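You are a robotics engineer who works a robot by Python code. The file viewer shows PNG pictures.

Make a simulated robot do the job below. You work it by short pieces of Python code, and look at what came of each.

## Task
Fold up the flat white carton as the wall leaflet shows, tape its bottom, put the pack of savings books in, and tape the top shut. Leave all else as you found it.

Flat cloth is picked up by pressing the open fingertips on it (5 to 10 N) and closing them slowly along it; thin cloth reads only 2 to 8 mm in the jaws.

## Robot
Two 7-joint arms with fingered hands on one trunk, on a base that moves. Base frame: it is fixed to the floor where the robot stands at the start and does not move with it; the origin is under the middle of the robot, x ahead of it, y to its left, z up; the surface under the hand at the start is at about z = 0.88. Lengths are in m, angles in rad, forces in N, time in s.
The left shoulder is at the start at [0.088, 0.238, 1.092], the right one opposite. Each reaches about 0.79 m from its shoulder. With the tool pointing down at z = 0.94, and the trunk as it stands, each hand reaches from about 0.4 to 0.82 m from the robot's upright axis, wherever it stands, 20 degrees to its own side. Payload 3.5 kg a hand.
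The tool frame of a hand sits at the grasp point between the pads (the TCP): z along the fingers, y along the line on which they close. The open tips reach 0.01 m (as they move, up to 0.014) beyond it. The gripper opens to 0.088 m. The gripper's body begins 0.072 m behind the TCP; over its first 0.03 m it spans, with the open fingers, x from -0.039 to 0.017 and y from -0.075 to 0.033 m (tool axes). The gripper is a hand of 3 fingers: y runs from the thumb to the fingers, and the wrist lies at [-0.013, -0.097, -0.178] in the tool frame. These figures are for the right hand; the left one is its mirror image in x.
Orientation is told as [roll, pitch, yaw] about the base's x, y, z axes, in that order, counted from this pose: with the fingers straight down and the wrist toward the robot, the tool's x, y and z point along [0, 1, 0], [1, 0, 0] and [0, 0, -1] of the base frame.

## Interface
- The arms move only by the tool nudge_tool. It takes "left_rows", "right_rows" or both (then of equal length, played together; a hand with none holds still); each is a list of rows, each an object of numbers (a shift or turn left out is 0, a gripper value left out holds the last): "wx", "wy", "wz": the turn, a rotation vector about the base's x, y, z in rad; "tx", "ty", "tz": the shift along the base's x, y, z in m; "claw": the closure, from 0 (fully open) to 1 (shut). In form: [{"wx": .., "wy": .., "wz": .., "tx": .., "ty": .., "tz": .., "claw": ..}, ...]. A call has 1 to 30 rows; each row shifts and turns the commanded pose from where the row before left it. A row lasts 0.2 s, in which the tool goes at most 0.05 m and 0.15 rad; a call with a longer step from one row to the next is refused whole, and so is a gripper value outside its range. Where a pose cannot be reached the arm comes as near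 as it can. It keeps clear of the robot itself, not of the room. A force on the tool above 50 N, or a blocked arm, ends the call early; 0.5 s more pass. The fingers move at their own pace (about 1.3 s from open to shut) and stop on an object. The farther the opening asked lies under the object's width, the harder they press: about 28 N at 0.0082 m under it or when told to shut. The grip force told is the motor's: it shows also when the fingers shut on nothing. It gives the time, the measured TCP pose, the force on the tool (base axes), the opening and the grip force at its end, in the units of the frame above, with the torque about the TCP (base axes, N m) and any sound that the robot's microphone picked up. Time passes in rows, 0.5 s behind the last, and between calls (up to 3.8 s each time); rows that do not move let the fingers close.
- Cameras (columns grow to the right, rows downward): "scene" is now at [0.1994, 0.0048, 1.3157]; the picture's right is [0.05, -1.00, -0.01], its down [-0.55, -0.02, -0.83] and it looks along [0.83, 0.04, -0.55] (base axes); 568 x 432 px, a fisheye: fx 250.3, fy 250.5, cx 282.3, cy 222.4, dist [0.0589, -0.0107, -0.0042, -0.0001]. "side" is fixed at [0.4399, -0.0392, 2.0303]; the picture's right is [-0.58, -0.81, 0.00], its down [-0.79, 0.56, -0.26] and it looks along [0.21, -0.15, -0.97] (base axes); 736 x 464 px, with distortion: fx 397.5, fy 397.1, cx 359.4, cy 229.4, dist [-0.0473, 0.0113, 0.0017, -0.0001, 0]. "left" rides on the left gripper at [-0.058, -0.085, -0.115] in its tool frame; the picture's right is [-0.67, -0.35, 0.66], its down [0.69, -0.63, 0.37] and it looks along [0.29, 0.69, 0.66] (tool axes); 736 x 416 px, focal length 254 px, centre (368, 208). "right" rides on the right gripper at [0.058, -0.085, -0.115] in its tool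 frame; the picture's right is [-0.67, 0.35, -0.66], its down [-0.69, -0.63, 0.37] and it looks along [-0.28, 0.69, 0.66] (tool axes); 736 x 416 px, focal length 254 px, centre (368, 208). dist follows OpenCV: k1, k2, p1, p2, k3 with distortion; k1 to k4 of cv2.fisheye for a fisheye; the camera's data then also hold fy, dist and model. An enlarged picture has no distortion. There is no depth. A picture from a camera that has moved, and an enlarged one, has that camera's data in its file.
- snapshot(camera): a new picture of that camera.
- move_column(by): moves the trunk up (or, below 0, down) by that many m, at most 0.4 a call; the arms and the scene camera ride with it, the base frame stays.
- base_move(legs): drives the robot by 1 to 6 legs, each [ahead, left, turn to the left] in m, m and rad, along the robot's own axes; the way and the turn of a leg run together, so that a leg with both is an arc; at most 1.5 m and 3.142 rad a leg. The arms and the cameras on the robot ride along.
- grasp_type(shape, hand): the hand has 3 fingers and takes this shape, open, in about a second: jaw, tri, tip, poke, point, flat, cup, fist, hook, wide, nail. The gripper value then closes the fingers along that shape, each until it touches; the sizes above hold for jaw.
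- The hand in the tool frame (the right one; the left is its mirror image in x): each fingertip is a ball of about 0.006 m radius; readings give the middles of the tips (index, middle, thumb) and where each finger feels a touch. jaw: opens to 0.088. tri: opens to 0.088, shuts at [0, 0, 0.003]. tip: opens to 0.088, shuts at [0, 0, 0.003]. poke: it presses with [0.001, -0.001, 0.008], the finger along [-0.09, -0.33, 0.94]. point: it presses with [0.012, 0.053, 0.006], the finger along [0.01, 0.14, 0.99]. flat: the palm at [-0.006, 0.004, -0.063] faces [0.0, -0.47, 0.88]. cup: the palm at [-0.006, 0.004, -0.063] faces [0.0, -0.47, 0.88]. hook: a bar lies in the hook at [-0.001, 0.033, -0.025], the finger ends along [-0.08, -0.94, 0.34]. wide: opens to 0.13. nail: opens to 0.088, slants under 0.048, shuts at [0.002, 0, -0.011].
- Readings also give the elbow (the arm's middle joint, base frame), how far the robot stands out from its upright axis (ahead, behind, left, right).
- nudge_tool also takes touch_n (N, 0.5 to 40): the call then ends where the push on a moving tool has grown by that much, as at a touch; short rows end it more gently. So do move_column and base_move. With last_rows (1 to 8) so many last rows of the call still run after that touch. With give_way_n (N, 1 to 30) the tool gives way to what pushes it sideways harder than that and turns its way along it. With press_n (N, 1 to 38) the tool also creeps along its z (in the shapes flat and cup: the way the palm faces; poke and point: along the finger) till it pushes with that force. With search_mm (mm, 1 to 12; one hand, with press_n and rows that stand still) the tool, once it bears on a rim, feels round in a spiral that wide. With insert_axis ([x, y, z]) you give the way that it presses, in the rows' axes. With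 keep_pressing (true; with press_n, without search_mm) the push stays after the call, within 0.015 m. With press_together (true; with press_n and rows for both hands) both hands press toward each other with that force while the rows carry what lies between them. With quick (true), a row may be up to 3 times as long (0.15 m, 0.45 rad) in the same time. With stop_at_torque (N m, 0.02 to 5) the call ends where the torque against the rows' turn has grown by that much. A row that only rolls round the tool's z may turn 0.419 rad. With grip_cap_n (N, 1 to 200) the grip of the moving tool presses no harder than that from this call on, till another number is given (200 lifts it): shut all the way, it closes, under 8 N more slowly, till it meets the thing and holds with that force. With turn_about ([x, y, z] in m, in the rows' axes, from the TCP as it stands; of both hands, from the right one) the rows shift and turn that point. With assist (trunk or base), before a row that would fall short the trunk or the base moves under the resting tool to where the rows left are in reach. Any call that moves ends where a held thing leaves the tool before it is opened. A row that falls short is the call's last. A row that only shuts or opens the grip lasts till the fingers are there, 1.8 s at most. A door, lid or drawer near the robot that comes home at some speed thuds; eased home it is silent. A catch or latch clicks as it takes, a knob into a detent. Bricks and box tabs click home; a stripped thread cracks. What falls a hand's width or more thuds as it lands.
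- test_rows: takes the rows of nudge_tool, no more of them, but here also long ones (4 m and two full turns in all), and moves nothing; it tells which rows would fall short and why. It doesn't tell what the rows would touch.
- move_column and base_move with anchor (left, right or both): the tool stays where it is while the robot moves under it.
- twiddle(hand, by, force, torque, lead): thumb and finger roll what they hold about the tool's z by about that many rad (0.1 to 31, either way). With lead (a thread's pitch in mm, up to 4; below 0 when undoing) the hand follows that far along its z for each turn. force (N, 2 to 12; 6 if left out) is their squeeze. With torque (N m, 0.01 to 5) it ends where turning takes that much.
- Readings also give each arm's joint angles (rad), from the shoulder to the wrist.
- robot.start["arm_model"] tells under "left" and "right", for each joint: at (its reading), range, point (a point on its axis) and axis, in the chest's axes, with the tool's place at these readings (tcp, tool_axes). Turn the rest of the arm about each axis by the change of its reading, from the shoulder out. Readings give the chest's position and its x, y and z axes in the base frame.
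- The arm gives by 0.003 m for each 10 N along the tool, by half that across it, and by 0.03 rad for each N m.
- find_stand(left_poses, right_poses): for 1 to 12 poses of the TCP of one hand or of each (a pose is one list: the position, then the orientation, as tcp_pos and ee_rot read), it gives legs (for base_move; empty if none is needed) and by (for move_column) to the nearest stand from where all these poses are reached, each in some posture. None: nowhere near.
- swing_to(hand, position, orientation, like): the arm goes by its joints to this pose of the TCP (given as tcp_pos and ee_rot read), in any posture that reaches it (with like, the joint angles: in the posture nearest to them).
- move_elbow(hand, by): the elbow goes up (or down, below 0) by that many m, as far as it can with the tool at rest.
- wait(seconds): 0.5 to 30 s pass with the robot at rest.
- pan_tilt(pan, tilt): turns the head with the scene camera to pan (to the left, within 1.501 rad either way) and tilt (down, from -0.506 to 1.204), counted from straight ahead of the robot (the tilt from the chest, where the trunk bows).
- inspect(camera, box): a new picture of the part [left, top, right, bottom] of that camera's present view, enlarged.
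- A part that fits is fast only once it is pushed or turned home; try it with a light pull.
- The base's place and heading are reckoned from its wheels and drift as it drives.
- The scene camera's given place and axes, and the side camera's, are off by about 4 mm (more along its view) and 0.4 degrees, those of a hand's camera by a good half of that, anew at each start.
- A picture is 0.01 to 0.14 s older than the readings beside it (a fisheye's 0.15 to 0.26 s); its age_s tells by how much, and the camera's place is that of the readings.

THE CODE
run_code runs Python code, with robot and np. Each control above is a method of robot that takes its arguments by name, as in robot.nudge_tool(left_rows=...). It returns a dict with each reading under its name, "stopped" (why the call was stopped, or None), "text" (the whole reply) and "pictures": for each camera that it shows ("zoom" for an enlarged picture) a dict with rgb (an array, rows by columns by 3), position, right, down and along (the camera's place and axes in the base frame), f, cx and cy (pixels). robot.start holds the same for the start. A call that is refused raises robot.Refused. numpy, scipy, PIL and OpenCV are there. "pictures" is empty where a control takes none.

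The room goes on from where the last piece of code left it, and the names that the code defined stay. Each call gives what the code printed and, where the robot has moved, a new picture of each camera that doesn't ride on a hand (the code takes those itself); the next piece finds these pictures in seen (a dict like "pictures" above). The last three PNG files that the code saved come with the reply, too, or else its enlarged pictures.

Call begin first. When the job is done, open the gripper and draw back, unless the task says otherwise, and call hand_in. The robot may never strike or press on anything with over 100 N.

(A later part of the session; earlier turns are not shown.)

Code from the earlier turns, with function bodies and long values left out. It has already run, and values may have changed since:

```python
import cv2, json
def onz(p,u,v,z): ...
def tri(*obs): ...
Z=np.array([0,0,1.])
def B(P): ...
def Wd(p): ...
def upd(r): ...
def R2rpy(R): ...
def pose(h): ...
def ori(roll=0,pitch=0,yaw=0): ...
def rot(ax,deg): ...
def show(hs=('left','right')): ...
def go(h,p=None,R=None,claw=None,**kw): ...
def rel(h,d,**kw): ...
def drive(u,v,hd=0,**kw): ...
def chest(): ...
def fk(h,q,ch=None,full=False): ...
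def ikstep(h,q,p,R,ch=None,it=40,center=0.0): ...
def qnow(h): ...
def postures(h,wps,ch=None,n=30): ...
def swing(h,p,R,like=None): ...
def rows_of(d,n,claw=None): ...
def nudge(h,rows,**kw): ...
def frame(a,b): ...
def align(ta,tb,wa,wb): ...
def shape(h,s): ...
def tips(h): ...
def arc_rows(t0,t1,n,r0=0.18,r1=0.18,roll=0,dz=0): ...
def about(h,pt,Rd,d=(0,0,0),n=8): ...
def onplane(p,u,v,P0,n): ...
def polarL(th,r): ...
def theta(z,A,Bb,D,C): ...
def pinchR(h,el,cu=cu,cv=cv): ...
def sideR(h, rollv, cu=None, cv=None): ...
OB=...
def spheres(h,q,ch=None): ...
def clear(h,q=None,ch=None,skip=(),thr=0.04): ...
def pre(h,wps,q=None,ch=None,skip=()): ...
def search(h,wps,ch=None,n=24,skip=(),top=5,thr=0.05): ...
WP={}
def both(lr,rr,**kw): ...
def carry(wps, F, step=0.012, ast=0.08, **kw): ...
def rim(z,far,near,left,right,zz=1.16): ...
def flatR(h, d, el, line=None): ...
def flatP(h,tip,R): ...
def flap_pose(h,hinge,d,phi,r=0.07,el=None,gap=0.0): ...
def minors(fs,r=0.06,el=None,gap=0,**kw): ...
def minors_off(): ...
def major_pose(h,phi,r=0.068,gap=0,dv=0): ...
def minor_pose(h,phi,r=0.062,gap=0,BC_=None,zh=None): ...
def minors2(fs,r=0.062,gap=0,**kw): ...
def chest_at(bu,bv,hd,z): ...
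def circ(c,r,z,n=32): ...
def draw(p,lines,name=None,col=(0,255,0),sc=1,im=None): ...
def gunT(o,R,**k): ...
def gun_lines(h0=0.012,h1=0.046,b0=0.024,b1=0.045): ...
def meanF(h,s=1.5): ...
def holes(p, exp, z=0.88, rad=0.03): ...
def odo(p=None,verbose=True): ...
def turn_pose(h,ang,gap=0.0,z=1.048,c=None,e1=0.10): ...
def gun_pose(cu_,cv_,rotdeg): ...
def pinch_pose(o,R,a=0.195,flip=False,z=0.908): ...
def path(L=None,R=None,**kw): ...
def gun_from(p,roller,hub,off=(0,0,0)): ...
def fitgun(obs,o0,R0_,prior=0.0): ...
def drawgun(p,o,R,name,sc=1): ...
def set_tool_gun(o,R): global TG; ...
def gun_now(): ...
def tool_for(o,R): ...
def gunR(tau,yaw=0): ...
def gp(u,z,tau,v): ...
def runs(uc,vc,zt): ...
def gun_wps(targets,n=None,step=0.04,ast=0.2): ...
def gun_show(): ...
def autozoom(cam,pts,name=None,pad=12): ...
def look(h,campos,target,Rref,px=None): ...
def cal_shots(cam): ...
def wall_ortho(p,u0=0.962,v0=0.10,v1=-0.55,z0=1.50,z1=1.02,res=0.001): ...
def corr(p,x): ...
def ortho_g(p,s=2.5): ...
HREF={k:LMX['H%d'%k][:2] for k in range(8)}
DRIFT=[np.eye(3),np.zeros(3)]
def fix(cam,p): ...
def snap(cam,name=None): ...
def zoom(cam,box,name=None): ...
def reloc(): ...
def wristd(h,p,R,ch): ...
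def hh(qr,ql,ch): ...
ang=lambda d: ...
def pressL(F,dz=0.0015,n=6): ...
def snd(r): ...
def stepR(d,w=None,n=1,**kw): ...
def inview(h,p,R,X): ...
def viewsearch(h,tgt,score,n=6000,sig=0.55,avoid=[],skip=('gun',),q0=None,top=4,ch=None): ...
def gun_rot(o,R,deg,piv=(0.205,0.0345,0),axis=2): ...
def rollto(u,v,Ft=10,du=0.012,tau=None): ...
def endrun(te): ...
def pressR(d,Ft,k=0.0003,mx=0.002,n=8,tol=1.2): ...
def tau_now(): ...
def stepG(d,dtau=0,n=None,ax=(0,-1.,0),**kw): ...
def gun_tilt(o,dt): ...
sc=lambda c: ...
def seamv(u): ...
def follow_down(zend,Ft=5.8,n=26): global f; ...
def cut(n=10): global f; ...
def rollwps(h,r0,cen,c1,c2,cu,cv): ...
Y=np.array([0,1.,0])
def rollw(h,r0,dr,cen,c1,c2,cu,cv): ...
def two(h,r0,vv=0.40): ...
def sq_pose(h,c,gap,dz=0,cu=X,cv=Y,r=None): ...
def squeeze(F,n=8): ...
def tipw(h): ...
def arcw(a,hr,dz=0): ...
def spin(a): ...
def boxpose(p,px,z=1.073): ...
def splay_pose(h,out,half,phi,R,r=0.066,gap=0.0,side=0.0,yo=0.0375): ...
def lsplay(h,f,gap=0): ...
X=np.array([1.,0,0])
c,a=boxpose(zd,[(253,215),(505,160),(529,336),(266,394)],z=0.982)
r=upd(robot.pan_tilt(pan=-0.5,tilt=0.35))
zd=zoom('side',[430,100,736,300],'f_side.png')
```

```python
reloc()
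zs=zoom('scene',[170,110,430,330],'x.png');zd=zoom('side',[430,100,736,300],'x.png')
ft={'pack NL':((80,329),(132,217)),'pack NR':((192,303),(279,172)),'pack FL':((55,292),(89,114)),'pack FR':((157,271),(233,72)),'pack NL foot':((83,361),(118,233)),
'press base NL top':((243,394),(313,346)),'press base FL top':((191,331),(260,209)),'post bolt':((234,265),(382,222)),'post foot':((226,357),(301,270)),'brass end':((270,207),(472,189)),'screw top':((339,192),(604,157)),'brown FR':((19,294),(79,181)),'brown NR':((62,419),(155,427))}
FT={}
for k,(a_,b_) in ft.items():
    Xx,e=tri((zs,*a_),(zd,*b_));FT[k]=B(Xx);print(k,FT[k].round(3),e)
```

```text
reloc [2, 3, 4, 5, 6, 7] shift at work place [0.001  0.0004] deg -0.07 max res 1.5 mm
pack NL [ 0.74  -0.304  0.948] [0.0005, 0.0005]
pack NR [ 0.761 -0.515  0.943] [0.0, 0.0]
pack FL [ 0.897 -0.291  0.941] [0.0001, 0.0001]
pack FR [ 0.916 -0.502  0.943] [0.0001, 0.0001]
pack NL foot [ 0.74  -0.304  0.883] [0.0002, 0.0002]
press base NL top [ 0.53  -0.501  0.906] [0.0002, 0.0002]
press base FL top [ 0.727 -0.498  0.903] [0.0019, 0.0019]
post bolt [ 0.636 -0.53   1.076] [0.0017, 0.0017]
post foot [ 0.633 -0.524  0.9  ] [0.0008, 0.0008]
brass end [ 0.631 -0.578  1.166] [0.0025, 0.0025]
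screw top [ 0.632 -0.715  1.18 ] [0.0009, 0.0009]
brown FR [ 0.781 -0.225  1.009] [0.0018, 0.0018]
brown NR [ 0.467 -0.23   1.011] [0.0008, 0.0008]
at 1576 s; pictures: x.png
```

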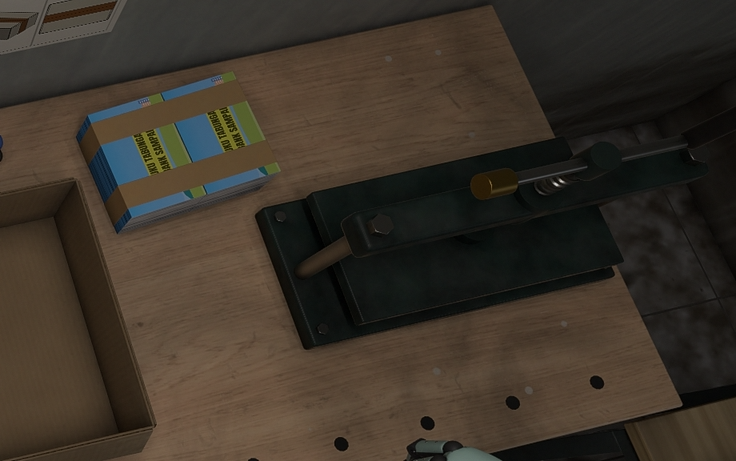

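```python
p=snap('side')
for uv in [(588,342),(612,448),(640,372),(697,284)]: print(uv,[B(onz(p,*uv,zz)).round(2) for zz in (0,0.3,0.8)])
for uv in [(81,181),(156,427)]: print('brown outer',B(onz(zd,*uv,0.90)).round(3))
OB['brown']=([0.44,-0.245,0.88],[0.81,-0.0,1.012])
OB['press']=([0.525,-0.95,0.88],[0.73,-0.498,0.906]);OB['platen']=([0.535,-0.93,0.88],[0.725,-0.545,0.98]);OB['bar']=([0.608,-0.93,0.88],[0.662,-0.503,1.08]);OB['crank']=([0.61,-0.90,1.08],[0.655,-0.575,1.195]);OB['crankh']=([0.61,-0.90,1.18],[0.655,-0.83,1.28])
OB['wall']=([0.955,-2,0],[1.2,2,3]);OB['pack']=([0.74,-0.515,0.88],[0.916,-0.29,0.944])
Rp1=rot(Y,-10)@ori(0,0,-50)
Rp2=rot(Y,-20)@ori(0,0,-90)
w1=[(np.array([0.815,-0.535,1.02]),Rp1),(np.array([0.815,-0.53,0.925]),Rp1),(np.array([0.815,-0.485,0.925]),Rp1),(np.array([0.83,-0.49,1.0]),Rp1)]
w2=[(np.array([0.925,-0.365,0.99]),Rp2),(np.array([0.925,-0.365,0.932]),Rp2),(np.array([0.75,-0.37,0.932]),Rp2)]
for st in [(0.07,-0.48,-55,1.12),(0.07,-0.50,-65,1.08),(0.07,-0.45,-45,1.05)]:
    print(st);search('left',w1+w2,chest_at(*st),n=14,top=2,skip=('pack',))
```

```text
(588, 342) [array([ 0.14, -0.98,  0.  ]), array([ 0.18, -0.81,  0.3 ]), array([ 0.25, -0.54,  0.8 ])]
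(612, 448) [array([-0.34, -0.93,  0.  ]), array([-0.23, -0.77,  0.3 ]), array([-0.04, -0.51,  0.8 ])]
(640, 372) [array([-0.05, -1.19,  0.  ]), array([ 0.02, -0.99,  0.3 ]), array([ 0.13, -0.67,  0.8 ])]
(697, 284) [array([ 0.29, -1.66,  0.  ]), array([ 0.31, -1.39,  0.3 ]), array([ 0.34, -0.95,  0.8 ])]
brown outer [ 0.819 -0.269  0.9  ]
brown outer [ 0.472 -0.27   0.9  ]
(0.07, -0.48, -55, 1.12)
left err 0.000 m 0.12 [ 2.52  0.82  2.36  1.69 -1.26 -0.91 -1.77] elb [ 0.5  -0.52  1.35] -> [ 1.85  0.91  2.09  1.76 -0.52 -2.19 -2.2 ] {'bar': (0.001, 6), 'crank': (0.013, 9), 'platen': (0.044, 6), 'wall': (0.022, 1), 'brown': (0.007, 6)}
left err 0.000 m 0.24 [ 0.11  1.38  0.51  1.66 -2.37  1.51  2.76] elb [ 0.57 -0.25  1.07] -> [-0.66  1.13  0.96  1.75 -1.75  1.33  1.63] {'brown': (-0.047, 7), 'bar': (0.001, 6), 'platen': (0.044, 6), 'wall': (0.022, 1)}
(0.07, -0.5, -65, 1.08)
left err 0.006 m 0.07 [ 1.07  2.47 -1.35  1.74 -0.97  0.59  2.62] elb [ 0.49 -0.31  1.25] -> [ 0.47  2.5  -1.8   1.7   0.48  1.16  0.13] {'bar': (0.001, 6), 'platen': (0.044, 6), 'wall': (0.023, 1), 'brown': (0.007, 6)}
left err 0.006 m 0.15 [-0.31  1.25  1.17  1.7  -2.41  1.74  2.53] elb [ 0.56 -0.29  1.02] -> [-0.58  0.83  1.41  1.71 -2.11  1.91  1.31] {'brown': (-0.047, 7), 'bar': (0.001, 6), 'bench': (0.038, 7), 'platen': (0.044, 6), 'wall': (0.023, 1)}
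(0.07, -0.45, -45, 1.05)
left err 0.000 m 0.33 [ 2.51  0.41  2.22  1.6  -1.12 -1.24 -1.32] elb [ 0.47 -0.54  1.25] -> [ 2.16  0.61  1.97  1.83 -0.57 -2.2  -2.04] {'bar': (-0.002, 11), 'crank': (0.011, 9), 'platen': (0.044, 6), 'wall': (0.022, 1), 'brown': (0.007, 6)}
left err 0.000 m 0.04 [ 1.51  1.75 -1.03  1.6   1.89 -1.18  0.52] elb [ 0.57 -0.22  1.13] -> [ 1.45  2.26 -1.49  1.84  2.65 -0.82 -1.11] {'brown': (0.006, 15), 'bar': (0.001, 6), 'platen': (0.044, 6), 'wall': (0.022, 1)}
at 1576 s; pictures: none, as the robot has not moved
```

```python
r=drive(-0.10,-0.36,0);r=drive(0.0,-0.36,0)
r=upd(robot.pan_tilt(pan=0,tilt=0.5));reloc()
r=path(L=[([0.42,-0.10,1.25],ori(0,0,-10))],R=[([0.40,-0.66,1.28],ori(0,0,0))],quiet=True)
zs=autozoom('scene',[[0.42,-0.2,0.88],[0.42,-0.56,0.88],[0.95,-0.2,1.02],[0.95,-0.56,1.02]],'f_scene.png')
zd=zoom('side',[430,100,640,330],'f_side.png')
r=upd(robot.pan_tilt(pan=-1.1,tilt=1.0));ps=snap('scene','s_scene.png')
```

```text
base [-0.1002 -0.3598 -0.002 ] None
base [-0.0016 -0.3598 -0.    ] None
reloc [2, 3, 4, 5, 6, 7] shift at work place [-0.001   0.0012] deg -0.03 max res 1.0 mm
at 1585 s; pictures: scene, side, f_scene.png, f_side.png, s_scene.png
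```

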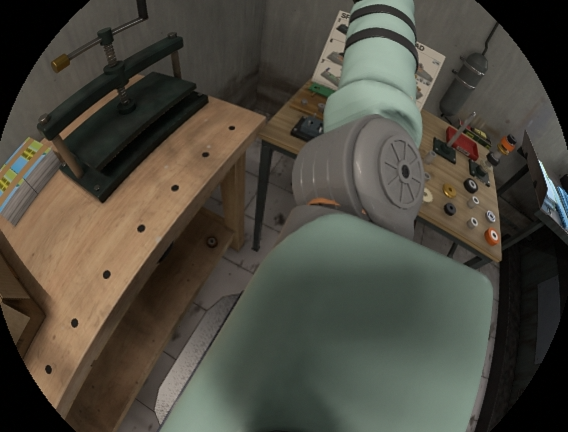

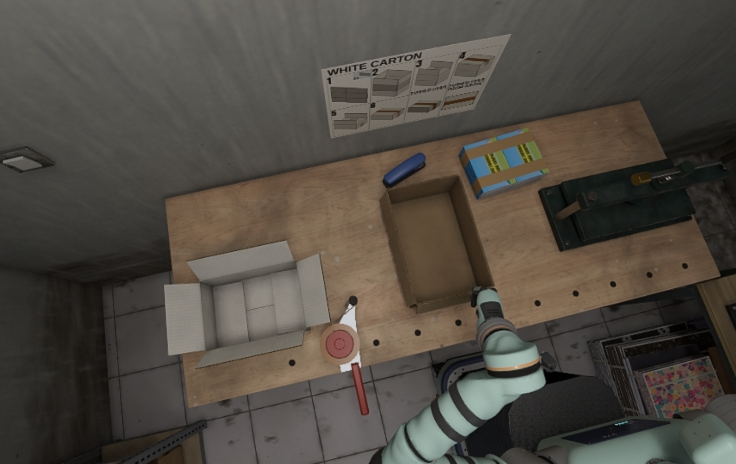

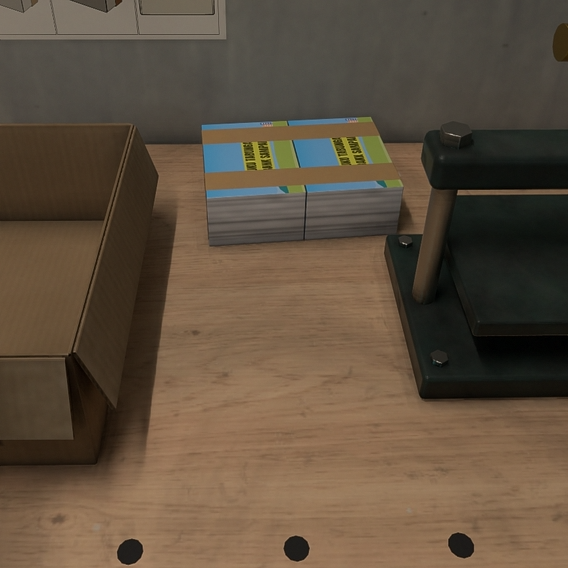

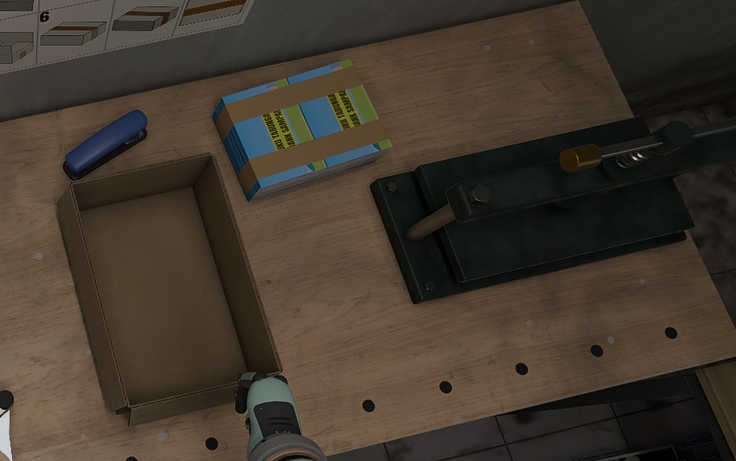

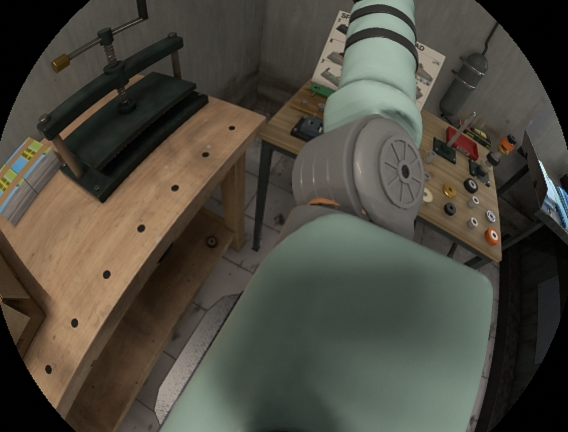

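```python
r=upd(robot.pan_tilt(pan=0,tilt=0.5))
for n_,uv,u_ in [('flap far',(158,177),0.781),('flap near',(117,408),0.467),('rim far',(135,125),0.781),('rim near',(76,354),0.467)]: print(n_,onplane(zs,*uv,[u_,0,0],X).round(3))
for n_,uv,z_ in [('press FL',(385,236),0.905),('press NL',(421,383),0.905),('pack NL',(206,195),0.944),('pack NR',(403,186),0.944),('pack FL',(202,124),0.944),('pack FR',(372,117),0.944),('bench back',(170,143),0.88),('bench back',(410,143),0.88)]: print(n_,B(onz(zs,*uv,z_)).round(3))
for uv in [(247,200),(391,146),(231,125-30),(352,60)]: print('side',B(onz(zd,*uv,0.944)).round(3))
```

```text
flap far [ 0.781 -0.247  0.942]
flap near [ 0.467 -0.255  0.95 ]
rim far [ 0.781 -0.228  1.008]
rim near [ 0.467 -0.234  1.009]
press FL [ 0.723 -0.495  0.905]
press NL [ 0.526 -0.497  0.905]
pack NL [ 0.744 -0.303  0.944]
pack NR [ 0.762 -0.516  0.944]
pack FL [ 0.895 -0.288  0.944]
pack FR [ 0.915 -0.502  0.944]
bench back [ 0.955 -0.237  0.88 ]
bench back [ 0.957 -0.567  0.88 ]
side [ 0.724 -0.277  0.944]
side [ 0.762 -0.515  0.944]
side [ 0.894 -0.301  0.944]
side [ 0.912 -0.503  0.944]
at 1587 s; pictures: scene, side
```

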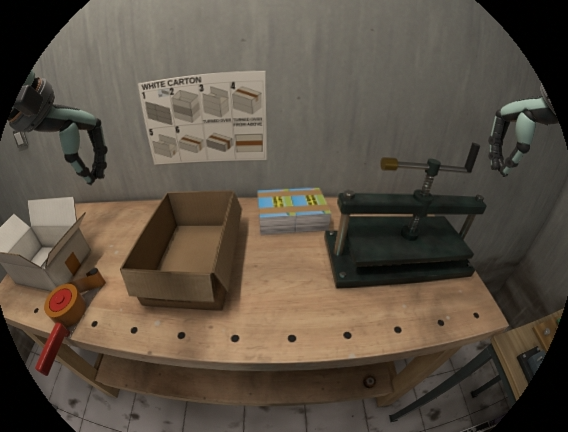

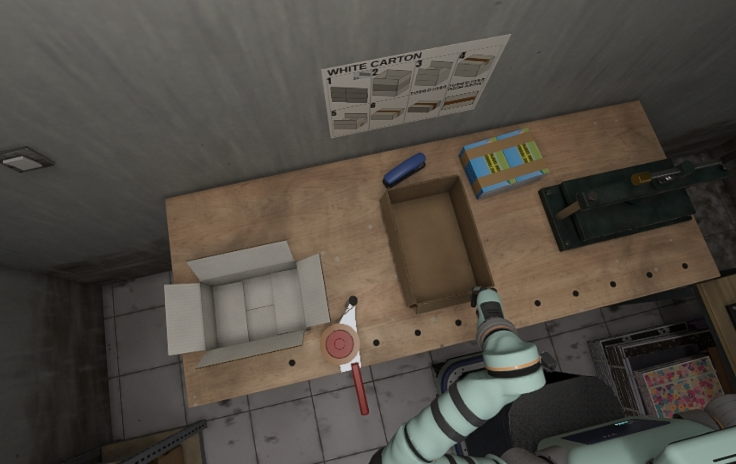

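```python
OB['brown']=([0.44,-0.235,0.88],[0.81,-0.0,1.012]);OB['bflap']=([0.465,-0.257,0.93],[0.785,-0.23,0.99])
OB['press']=([0.525,-0.95,0.88],[0.727,-0.495,0.906])
Rp1=rot(Y,-15)@ori(0,0,-75)
Rp2=rot(Y,-27)@ori(0,0,-88)
w1=[(np.array([0.815,-0.535,1.02]),Rp1),(np.array([0.815,-0.535,0.93]),Rp1),(np.array([0.815,-0.49,0.93]),Rp1),(np.array([0.83,-0.49,1.0]),Rp1)]
w2=[(np.array([0.93,-0.375,0.99]),Rp2),(np.array([0.93,-0.375,0.93]),Rp2),(np.array([0.80,-0.378,0.93]),Rp2)]
for st in [(0.055,-0.44,-35,1.12),(0.055,-0.44,-35,1.04),(0.055,-0.44,-45,1.1)]:
    print(st);search('left',w1+w2,chest_at(*st),n=14,top=2,skip=('pack',))
```

```text
(0.055, -0.44, -35, 1.12)
left err 0.013 m 0.36 [ 1.95  1.25 -1.94  1.18 -1.04  0.76  2.21] elb [ 0.54 -0.25  1.23] -> [ 1.4   1.66 -1.53  1.49 -1.02  0.58  1.69] {'bar': (0.034, 6), 'wall': (0.043, 3), 'brown': (0.025, 6), 'bflap': (0.01, 6)}
left err 0.013 m 0.34 [1.43 0.23 0.99 1.17 2.27 2.17 1.11] elb [ 0.51 -0.45  1.05] -> [1.42 0.21 1.56 1.49 1.87 2.37 0.04] {'bar': (0.004, 10), 'wall': (0.043, 3), 'brown': (0.025, 6), 'bflap': (0.01, 6)}
(0.055, -0.44, -35, 1.04)
left err 0.000 m 0.34 [ 2.22  1.37 -1.92  1.24 -1.2   0.97  2.26] elb [ 0.55 -0.24  1.18] -> [ 1.7   1.84 -1.55  1.6  -1.16  0.79  1.78] {'bar': (0.034, 6), 'brown': (0.013, 14), 'wall': (0.033, 3), 'bflap': (0.01, 6)}
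left err 0.000 m 0.34 [ 2.36  0.3   2.17  1.23 -0.89 -1.61 -1.32] elb [ 0.48 -0.5   1.19] -> [ 2.06  0.35  1.95  1.6  -0.29 -2.14 -1.81] {'bar': (-0.005, 10), 'crank': (0.041, 9), 'wall': (0.033, 3), 'brown': (0.025, 6), 'bflap': (0.01, 6)}
(0.055, -0.44, -45, 1.1)
left err 0.000 m 0.58 [ 2.06  1.61 -1.99  1.39 -1.22  0.81  2.31] elb [ 0.55 -0.24  1.22] -> [ 1.32  1.99 -1.56  1.62 -0.79  0.56  1.53] {'bar': (0.034, 6), 'wall': (0.033, 3), 'brown': (0.025, 6), 'bflap': (0.01, 6)}
left err 0.000 m 0.56 [ 1.    1.43 -0.43  1.37 -1.97  1.35  2.29] elb [ 0.57 -0.24  1.1 ] -> [-0.29  1.68  0.34  1.55 -1.33  0.8   1.78] {'brown': (0.003, 7), 'bar': (0.034, 6), 'bflap': (0.01, 6), 'wall': (0.033, 3)}
at 1587 s; pictures: none, as the robot has not moved
```

```python
Rp2=rot(Y,-22)@ori(0,0,-88)
ch=chest_at(0.055,-0.44,-45,1.1)
q=np.array([2.06,1.61,-1.99,1.39,-1.22,0.81,2.31])
for i in range(40): q,e=ikstep('left',q,np.array([0.72,-0.37,1.16]),Rp1,ch,center=0.02)
print(q.round(2),e,clear('left',q,ch))
r=upd(robot.move_column(by=float(1.1-chest()[0][2])))
pS,RS_=fk('left',q);print(pS,np.degrees(R2rpy(RS_)),clear('left',q))
```

```text
[ 2.23  2.13 -1.55  1.66 -1.64  1.59  2.1 ] 1.5881007557477403e-06 {}
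[0.4194 0.1605 1.1574] [ 14.4422  -3.7234 -30.61  ] {}
at 1588 s; pictures: scene, side
```

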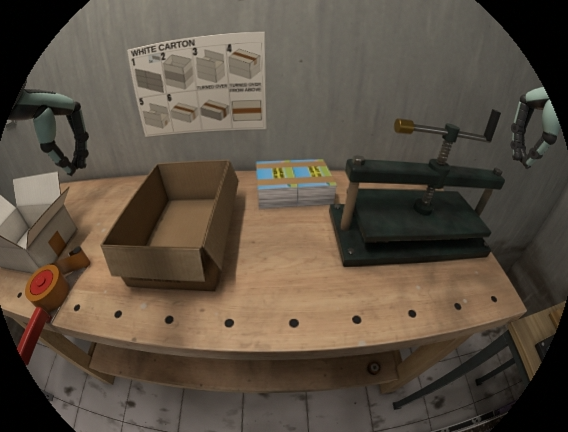

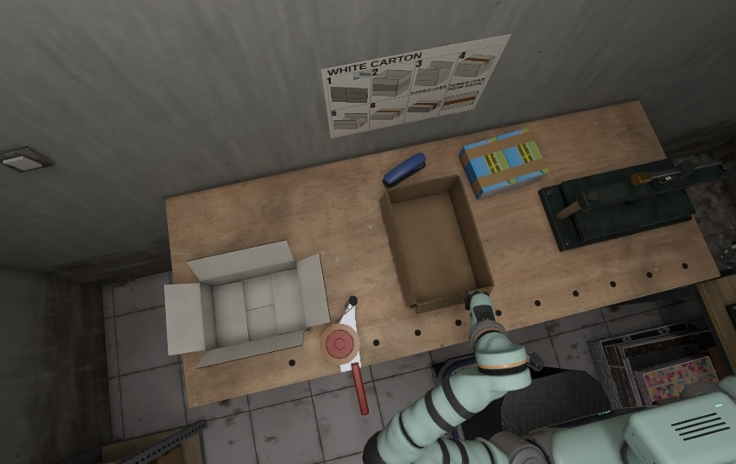

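```python
r=go('left',[0.40,0.02,1.27],None,quiet=True)
swing('left',pS+[0,-0.02,0.11],RS_,q)
r=drive(0.05,-0.44,np.radians(-45))
r=upd(robot.pan_tilt(pan=0.8,tilt=0.45));reloc();show();print(chest()[0])
w1=[(np.array([0.80,-0.47,1.12]),Rp1),(np.array([0.81,-0.54,1.0]),Rp1),(np.array([0.81,-0.54,0.93]),Rp1),(np.array([0.81,-0.49,0.93]),Rp1),(np.array([0.83,-0.51,1.0]),Rp1)]
w2=[(np.array([0.93,-0.385,0.99]),Rp2),(np.array([0.93,-0.385,0.93]),Rp2),(np.array([0.80,-0.385,0.93]),Rp2)]
pre('left',w1+w2,skip=('pack',));path(L=w1+w2,test=True,step=0.06,ast=0.2);
```

```text
left p [0.4191 0.1396 1.2682] rpy [ 14.4  -3.8 -30.7] F [ 0.4 -0.4 -0.7] M [ 0.    0.04 -0.01] w 0.004 g 0.0 elb [0.12 0.16 1.22]
  >> stops so far: 4, the hardest at 53 N
  q [ 1.7   1.89 -0.66  1.38 -1.93  2.07  1.97] None
base [ 0.0474 -0.4367 -0.758 ] None
reloc [2, 4, 6, 7] shift at work place [-0.0146  0.01  ] deg 0.97 max res 28.8 mm
left p [ 0.697  -0.3632  1.2665] rpy [ 14.4  -3.7 -73.9] F [-0.1 -0.1  0.4] M [ 0.    0.02 -0.04] w 0.004 g 0.0 elb [ 0.5  -0.15  1.22]
right p [ 0.1374 -0.9333  1.2285] rpy [  0.    0.1 -43.5] F [-0.7 -0.6  0.6] M [-0.03  0.02  0.02] w 0.0032 g 0.0 elb [-0.17 -0.91  1.24]
  >> stops so far: 4, the hardest at 53 N
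[ 0.0739 -0.46    1.1008]
left err 0.102 margin 0.04 q [ 1.36  1.17 -0.31  0.07 -2.19  1.8   0.79] {'bar': (0.027, 6), 'brown': (0.021, 6), 'wall': (0.03, 1), 'bflap': (0.026, 6)}
left hand would fall short: row 15, 16 (row 15: the arm is stretched; short by 0.012 m and 0.017 rad; another posture of the arm reaches the last pose; with assist the robot looks for a place from which the rows are in reach)
left fingertips at the last pose, as now bent (base frame): [[0.588, -0.666, 0.927], [0.6, -0.67, 0.932], [0.598, -0.653, 0.929]]
at 1599 s; pictures: scene, side
```

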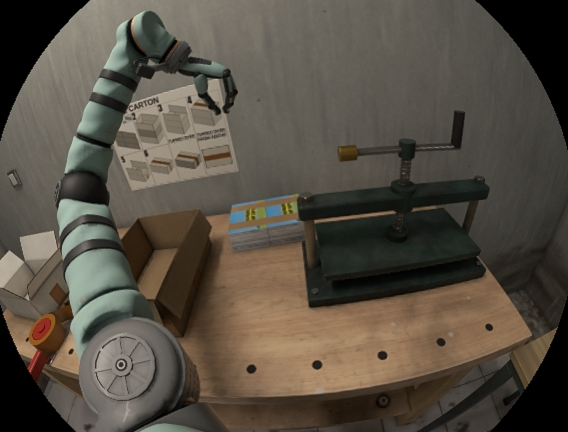

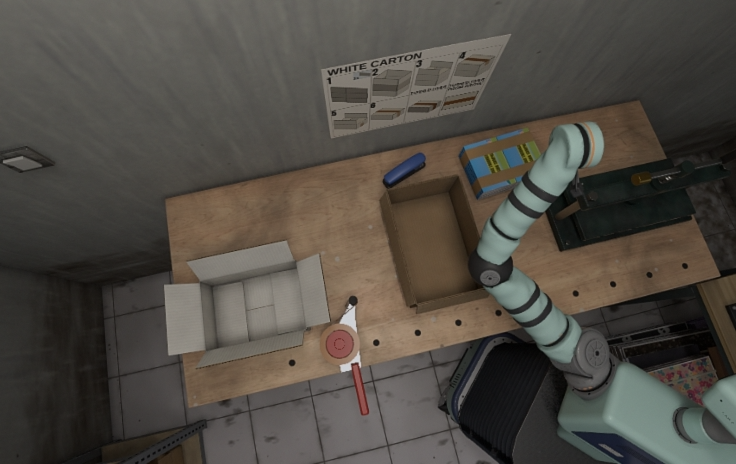

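```python
print(HREF)
p=snap('scene')
for uv in [(252,369),(317,364),(376,356),(424,346),(461,336),(489,327)]: print(B(onz(p,*uv,0.88)).round(3))
zs=zoom('scene',[175,175,345,325],'f_scene.png')
```

```text
{0: array([0.3866, 0.3325]), 1: array([0.3886, 0.2125]), 2: array([0.3907, 0.0928]), 3: array([ 0.3932, -0.0273]), 4: array([ 0.3952, -0.1461]), 5: array([ 0.3975, -0.2673]), 6: array([ 0.3998, -0.3872]), 7: array([ 0.4017, -0.5063])}
[ 0.396 -0.38   0.88 ]
[ 0.402 -0.499  0.88 ]
[ 0.405 -0.606  0.88 ]
[ 0.408 -0.701  0.88 ]
[ 0.411 -0.784  0.88 ]
[ 0.413 -0.857  0.88 ]
at 1599 s; pictures: f_scene.png
```

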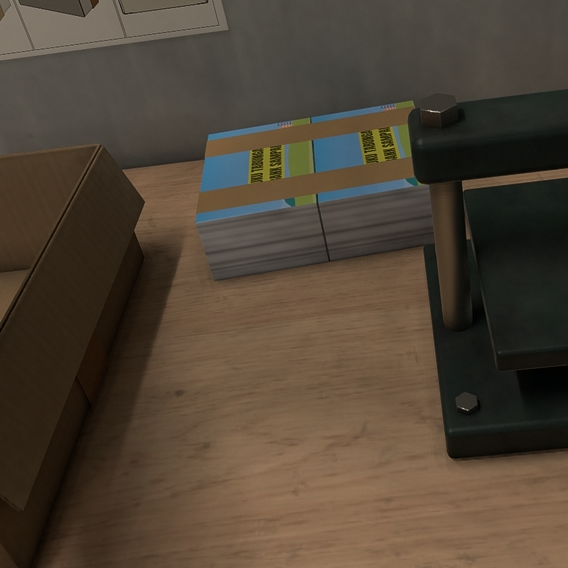

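```python
HREF[8]=np.array([0.4039,-0.626]);HREF[9]=np.array([0.406,-0.7458]);HREF[10]=np.array([0.408,-0.8656])
p=snap('scene');H_=holes(p,HREF);print({k:(H_[k]-HREF[k]).round(4) for k in H_})
circ=lambda c,r_=0.01,z_=0.88:[np.array([c[0]+r_*np.cos(t),c[1]+r_*np.sin(t),z_]) for t in np.linspace(0,6.283,17)]
PK=np.array([[0.742,-0.303],[0.761,-0.515],[0.915,-0.502],[0.896,-0.290]])
def boxlines(c4,z0,z1): return [[np.r_[c4[i%4],z_] for i in range(5)] for z_ in (z0,z1)]+[[np.r_[c,z0],np.r_[c,z1]] for c in c4]
L_=[circ(HREF[k]) for k in range(5,11)]+boxlines(PK,0.88,0.944)+[[np.array([0.526,-0.497,0.905]),np.array([0.723,-0.495,0.905])]]
draw(p,L_,'s_scene.png',sc=2);draw(zs,L_,'f_scene.png');
```

```text
{2: array([-0.0113,  0.0073]), 4: array([ 0.0102, -0.021 ]), 6: array([-0.0036,  0.0089]), 7: array([-0.0009,  0.0085]), 8: array([0.0014, 0.0087]), 9: array([0.0038, 0.0089]), 10: array([0.006 , 0.0094])}
at 1599 s; pictures: s_scene.png, f_scene.png
```

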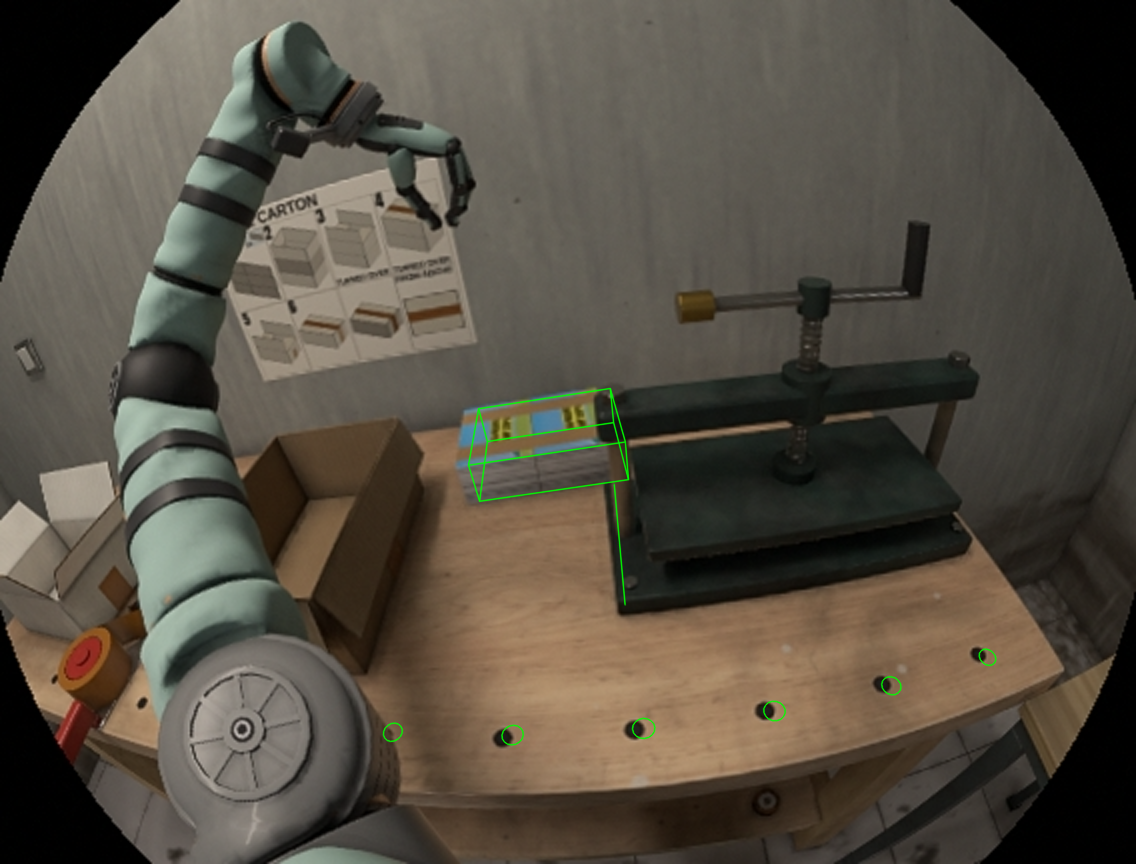

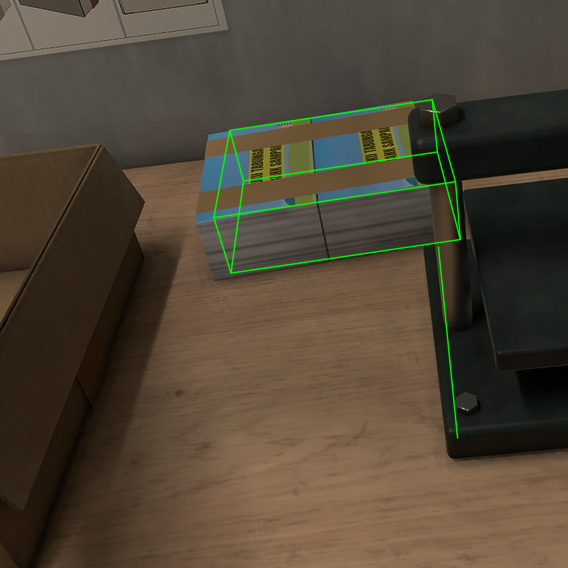

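```python
reloc()
Dm=lambda p:DRIFT[0]@np.array(p,float)+DRIFT[1]
Di=lambda p:DRIFT[0].T@(np.array(p,float)-DRIFT[1])
def Dw(w): return [(Dm(p),DRIFT[0]@R) for p,R in w]
print(Dm([0.83,-0.4,0]))
draw(zs,[[Dm(x) for x in l] for l in L_],'f_scene.png')
r=upd(robot.move_elbow(hand='left',by=0.06));print(qnow('left').round(2))
Rp2=rot(Y,-25)@ori(0,0,-88)
w1=Dw([(np.array([0.80,-0.47,1.12]),Rp1),(np.array([0.81,-0.54,1.0]),Rp1),(np.array([0.81,-0.54,0.93]),Rp1),(np.array([0.81,-0.49,0.93]),Rp1),(np.array([0.83,-0.51,1.0]),Rp1)])
w2=Dw([(np.array([0.93,-0.39,0.98]),Rp2),(np.array([0.93,-0.39,0.93]),Rp2),(np.array([0.80,-0.39,0.93]),Rp2)])
pre('left',w1,skip=('pack',));pre('left',w1+w2,skip=('pack',));path(L=w1+w2,test=True,step=0.06,ast=0.2);print(wristd('left',*w2[0],None))
```

```text
reloc [2, 5, 6, 7, 8, 9, 10] shift at work place [-0.0161  0.0115] deg 1.08 max res 23.7 mm
[ 0.827  -0.3831  0.    ]
[ 1.86  1.9  -0.84  1.39 -1.92  2.05  1.98]
left err 0.000 margin 0.56 q [ 1.34  1.59 -1.09  1.3  -1.51  1.02  2.24] {'bar': (0.038, 6)}
left err 0.000 margin 0.40 q [ 0.73  1.92 -0.92  1.56 -0.84  0.62  1.61] {'bar': (0.038, 6), 'wall': (0.034, 1), 'brown': (0.023, 6), 'bflap': (0.011, 6)}
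every row is in reach
left fingertips at the last pose, as now bent (base frame): [[0.59, -0.655, 0.926], [0.602, -0.659, 0.932], [0.599, -0.642, 0.928]]
(np.float64(0.5865937160551951), array([ 0.8585, -0.2751,  1.1454]), array([ 0.2753, -0.3302,  1.1131]))
at 1600 s; pictures: scene, side, f_scene.png
```

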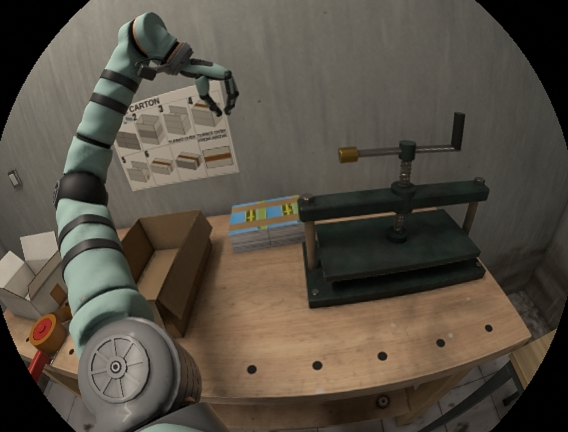

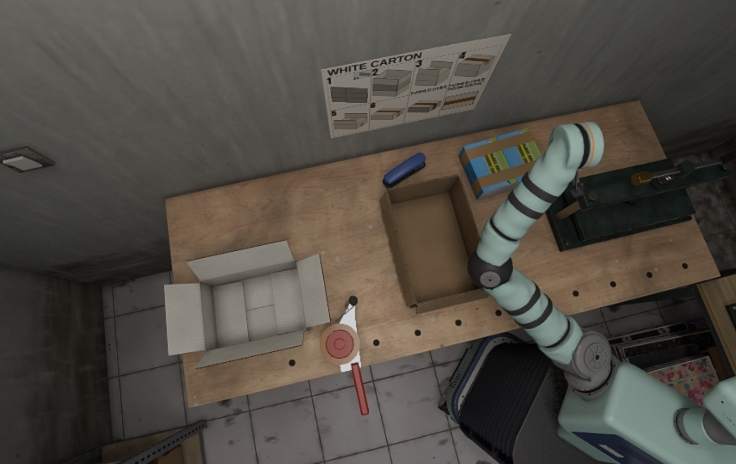

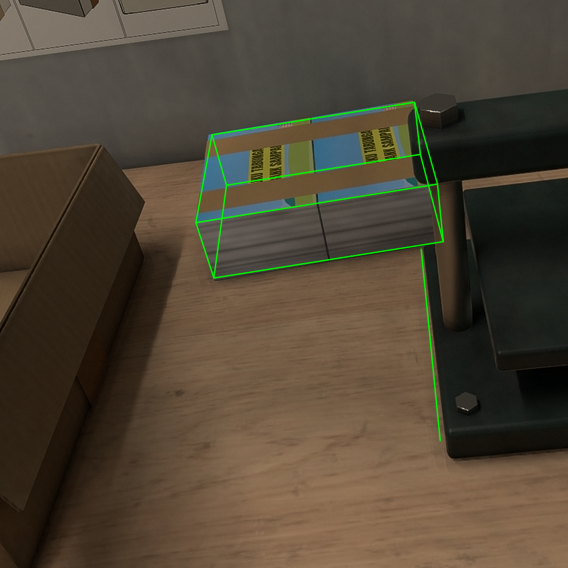

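```python
def clear(h,q=None,ch=None,skip=(),thr=0.04):
    S=spheres(h,qnow(h) if q is None else q,ch);o={};C=(S[:,:3]-DRIFT[1])@DRIFT[0]
    for n,(lo,hi) in OB.items():
        if n in skip: continue
        d=np.linalg.norm(C-np.clip(C,lo,hi),axis=1)-S[:,3]
        if d.min()<thr:o[n]=(round(float(d.min()),3),int(d.argmin()))
    return o
w1=Dw([(np.array([0.80,-0.45,1.14]),Rp1),(np.array([0.815,-0.545,1.0]),Rp1),(np.array([0.815,-0.545,0.928]),Rp1)])
pre('left',w1,skip=('pack',))
r=path(L=w1[:2],step=0.02,quiet=True);print(clear('left'))
r=path(L=w1[2:],step=0.008,touch_n=3)
def stepL(d,n=None,**kw):
    d=np.array(d,float);n=n or max(1,int(np.ceil(np.linalg.norm(d)/0.004)))
    rows=[dict(zip(('tx','ty','tz'),map(float,Wd(d)/n))) for _ in range(n)]
    r=upd(robot.nudge_tool(left_rows=rows+[{}]*2,**kw))
    m=[l for l in r['text'].split('\n') if l.startswith('left_mean force')]
    f=B(json.loads(m[0].split(':')[1])) if m else B(r['left_force'])
    print(Di(pose('left')[0]).round(4),'F',f.round(1),r.get('left_touch',''),snd(r),r['stopped'] or '');return f
if not r['stopped']:
    for i in range(7):
        f=stepL([0,0.006,0])
        if np.linalg.norm(f)>25: break
zs=zoom('scene',[175,150,345,300],'f_scene.png');draw(zs,[[Dm(x) for x in l] for l in L_],'f_scene.png');
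```

```text
left err 0.000 margin 0.57 q [ 1.24  1.51 -1.12  1.38 -1.57  0.82  2.43] {'bar': (0.027, 6)}
{'bar': (0.033, 6)}
left p [ 0.8132 -0.5257  0.9294] rpy [ 14.6  -4.  -74.4] F [-0.1  0.3 -0.4] M [-0.01 -0.02  0.03] w 0.004 g 0.0 elb [ 0.56 -0.22  1.14]
  >> left joints allow a turn about the tool's z of: [1.047, -0.175] | stops so far: 4, the hardest at 53 N
[ 0.8148 -0.5382  0.9286] F [ 0.1 -0.6  0.3]  [] 
[ 0.8129 -0.5335  0.9304] F [-0.1 -4.2  1.8] [None, None, [0.0, -0.0258, -0.0209]] [] 
[ 0.8137 -0.5285  0.9289] F [-0.5 -4.3  2.1] [None, None, [-0.0003, -0.0256, -0.0211]] [] 
[ 0.813  -0.5205  0.9313] F [-0.4 -4.4  2.4] [None, None, [0.0, -0.0254, -0.0211]] [] 
[ 0.8138 -0.5152  0.9294] F [-0.6 -4.3  1.5] [None, None, [0.0005, -0.0259, -0.0205]] [] 
[ 0.814  -0.509   0.9305] F [-0.5 -4.4  1.6] [None, None, [0.0, -0.0262, -0.0203]] [] 
[ 0.8141 -0.503   0.9305] F [-0.7 -4.4  2.7] [None, None, [-0.0003, -0.026, -0.0195]] []
at 1615 s; pictures: scene, side, f_scene.png
```

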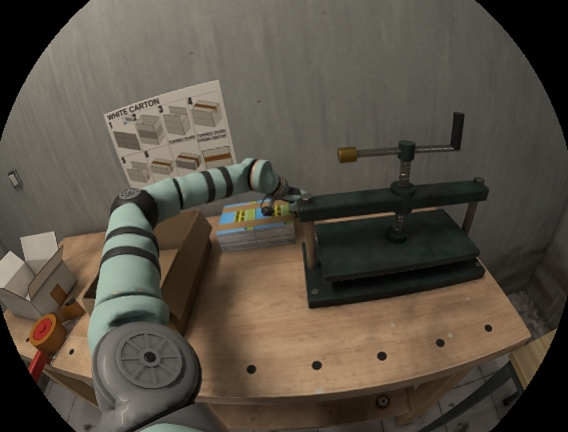

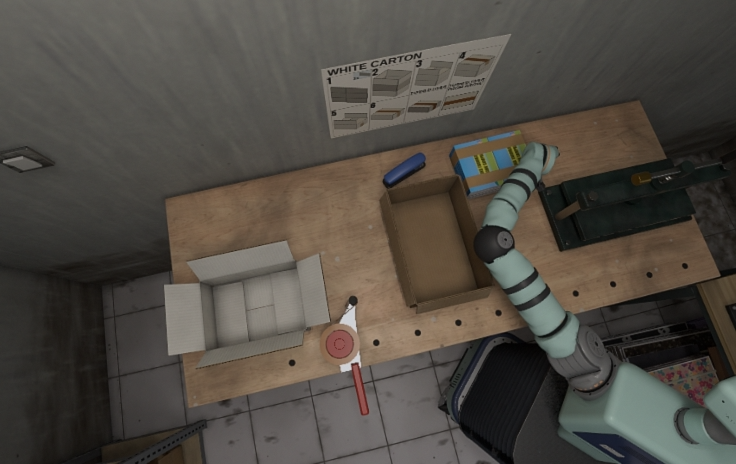

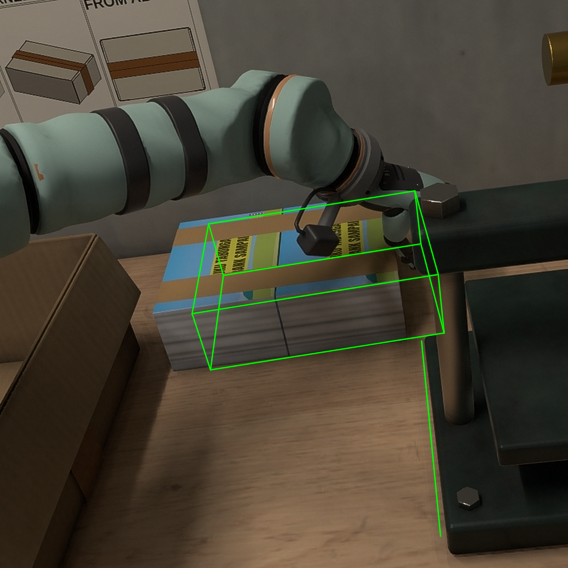

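```python
f=stepL([0,-0.012,0]);f=stepL([0.01,-0.003,0.065],n=6)
def packpose(p,px,z=0.944):
    c=np.array([Di(B(onz(p,*uv,z))) for uv in px]);print(c[:,:2].round(3));return c
c=packpose(zs,[(154,313),(401,283),(179,222)]);print('long axis',ang(c[0]-c[1]),'short',ang(c[2]-c[0]))
zd=zoom('side',[430,100,640,330],'f_side.png')
```

```text
[ 0.8146 -0.5151  0.9302] F [-0.1 -0.1 -0.1]  [] 
[ 0.8232 -0.5169  0.9942] F [-0.  -0.4 -0. ]  [] 
[[ 0.748 -0.268]
 [ 0.753 -0.483]
 [ 0.906 -0.257]]
long axis 91.45403721221236 short 3.9877259711018396
at 1618 s; pictures: scene, side, f_side.png
```

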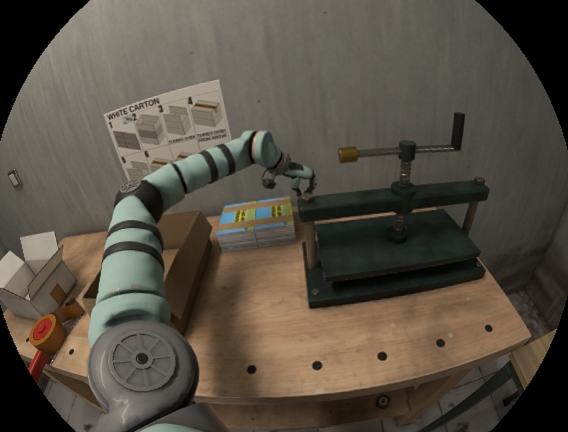

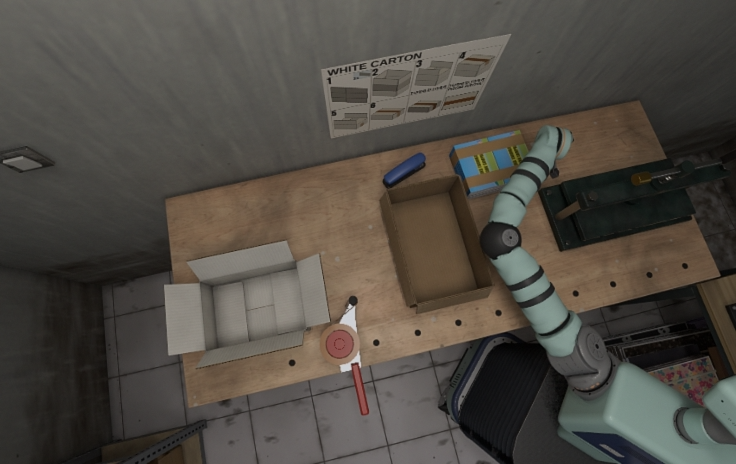

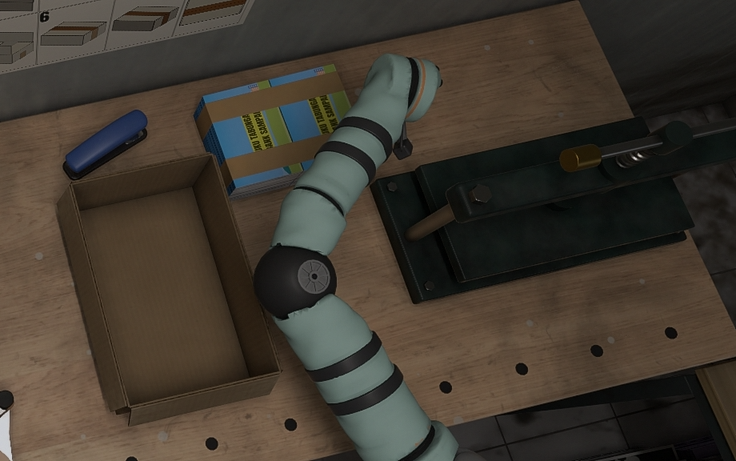

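```python
w2=Dw([(np.array([0.87,-0.43,1.0]),Rp2),(np.array([0.929,-0.385,0.975]),Rp2),(np.array([0.929,-0.385,0.928]),Rp2)])
pre('left',w2,skip=('pack',))
r=path(L=w2[:2],claws={'left':0.0},step=0.015,touch_n=4)
r=path(L=w2[2:],step=0.006,touch_n=3)
if not r['stopped']:
    for i in range(7):
        f=stepL(DRIFT[0]@[-0.01,-0.0008,0])
        if np.linalg.norm(f)>14: break
zs=zoom('scene',[175,150,345,300],'f_scene.png')
zd=zoom('side',[430,100,640,330],'f_side.png');print(clear('left',skip=('pack',)))
```

```text
left err 0.000 margin 0.46 q [ 1.21  1.38 -1.07  0.51 -1.14  1.24  1.1 ] {'wall': (0.03, 1), 'brown': (0.035, 6), 'bflap': (0.03, 6)}
left p [ 0.9266 -0.3686  0.9751] rpy [ 24.9  -1.  -87.3] F [-0.3 -0.1 -0.7] M [ 0.    0.   -0.02] w 0.0802 g 0.1 elb [ 0.57 -0.25  1.13]
  >> left joints allow a turn about the tool's z of: [0.0, -0.524] | stops so far: 4, the hardest at 53 N
STOPPED stopped in row 8 (left hand): the force on the tool changed by as much as was asked; the commanded pose now lies on the row's line, as far along as the tool got
left p [ 0.9267 -0.3652  0.9311] rpy [ 25.2  -1.1 -87.1] F [3.4 0.6 0.9] M [-0.06  0.09  0.13] w 0.0799 g 0.1 elb [ 0.57 -0.25  1.11]
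  >> left_touch: [[-0.0106, 0.043, -0.0236], -, -] | left joints allow a turn about the tool's z of: [0.0, -0.524] | stops so far: 4, the hardest at 53 N | stopped in row 8 (left hand): the force on the tool changed by as much as was asked; the commanded pose now lies on the row's line, as far along as the tool got
{'brown': (0.032, 6), 'wall': (0.033, 1), 'bflap': (0.029, 6)}
at 1629 s; pictures: scene, side, f_scene.png, f_side.png
```

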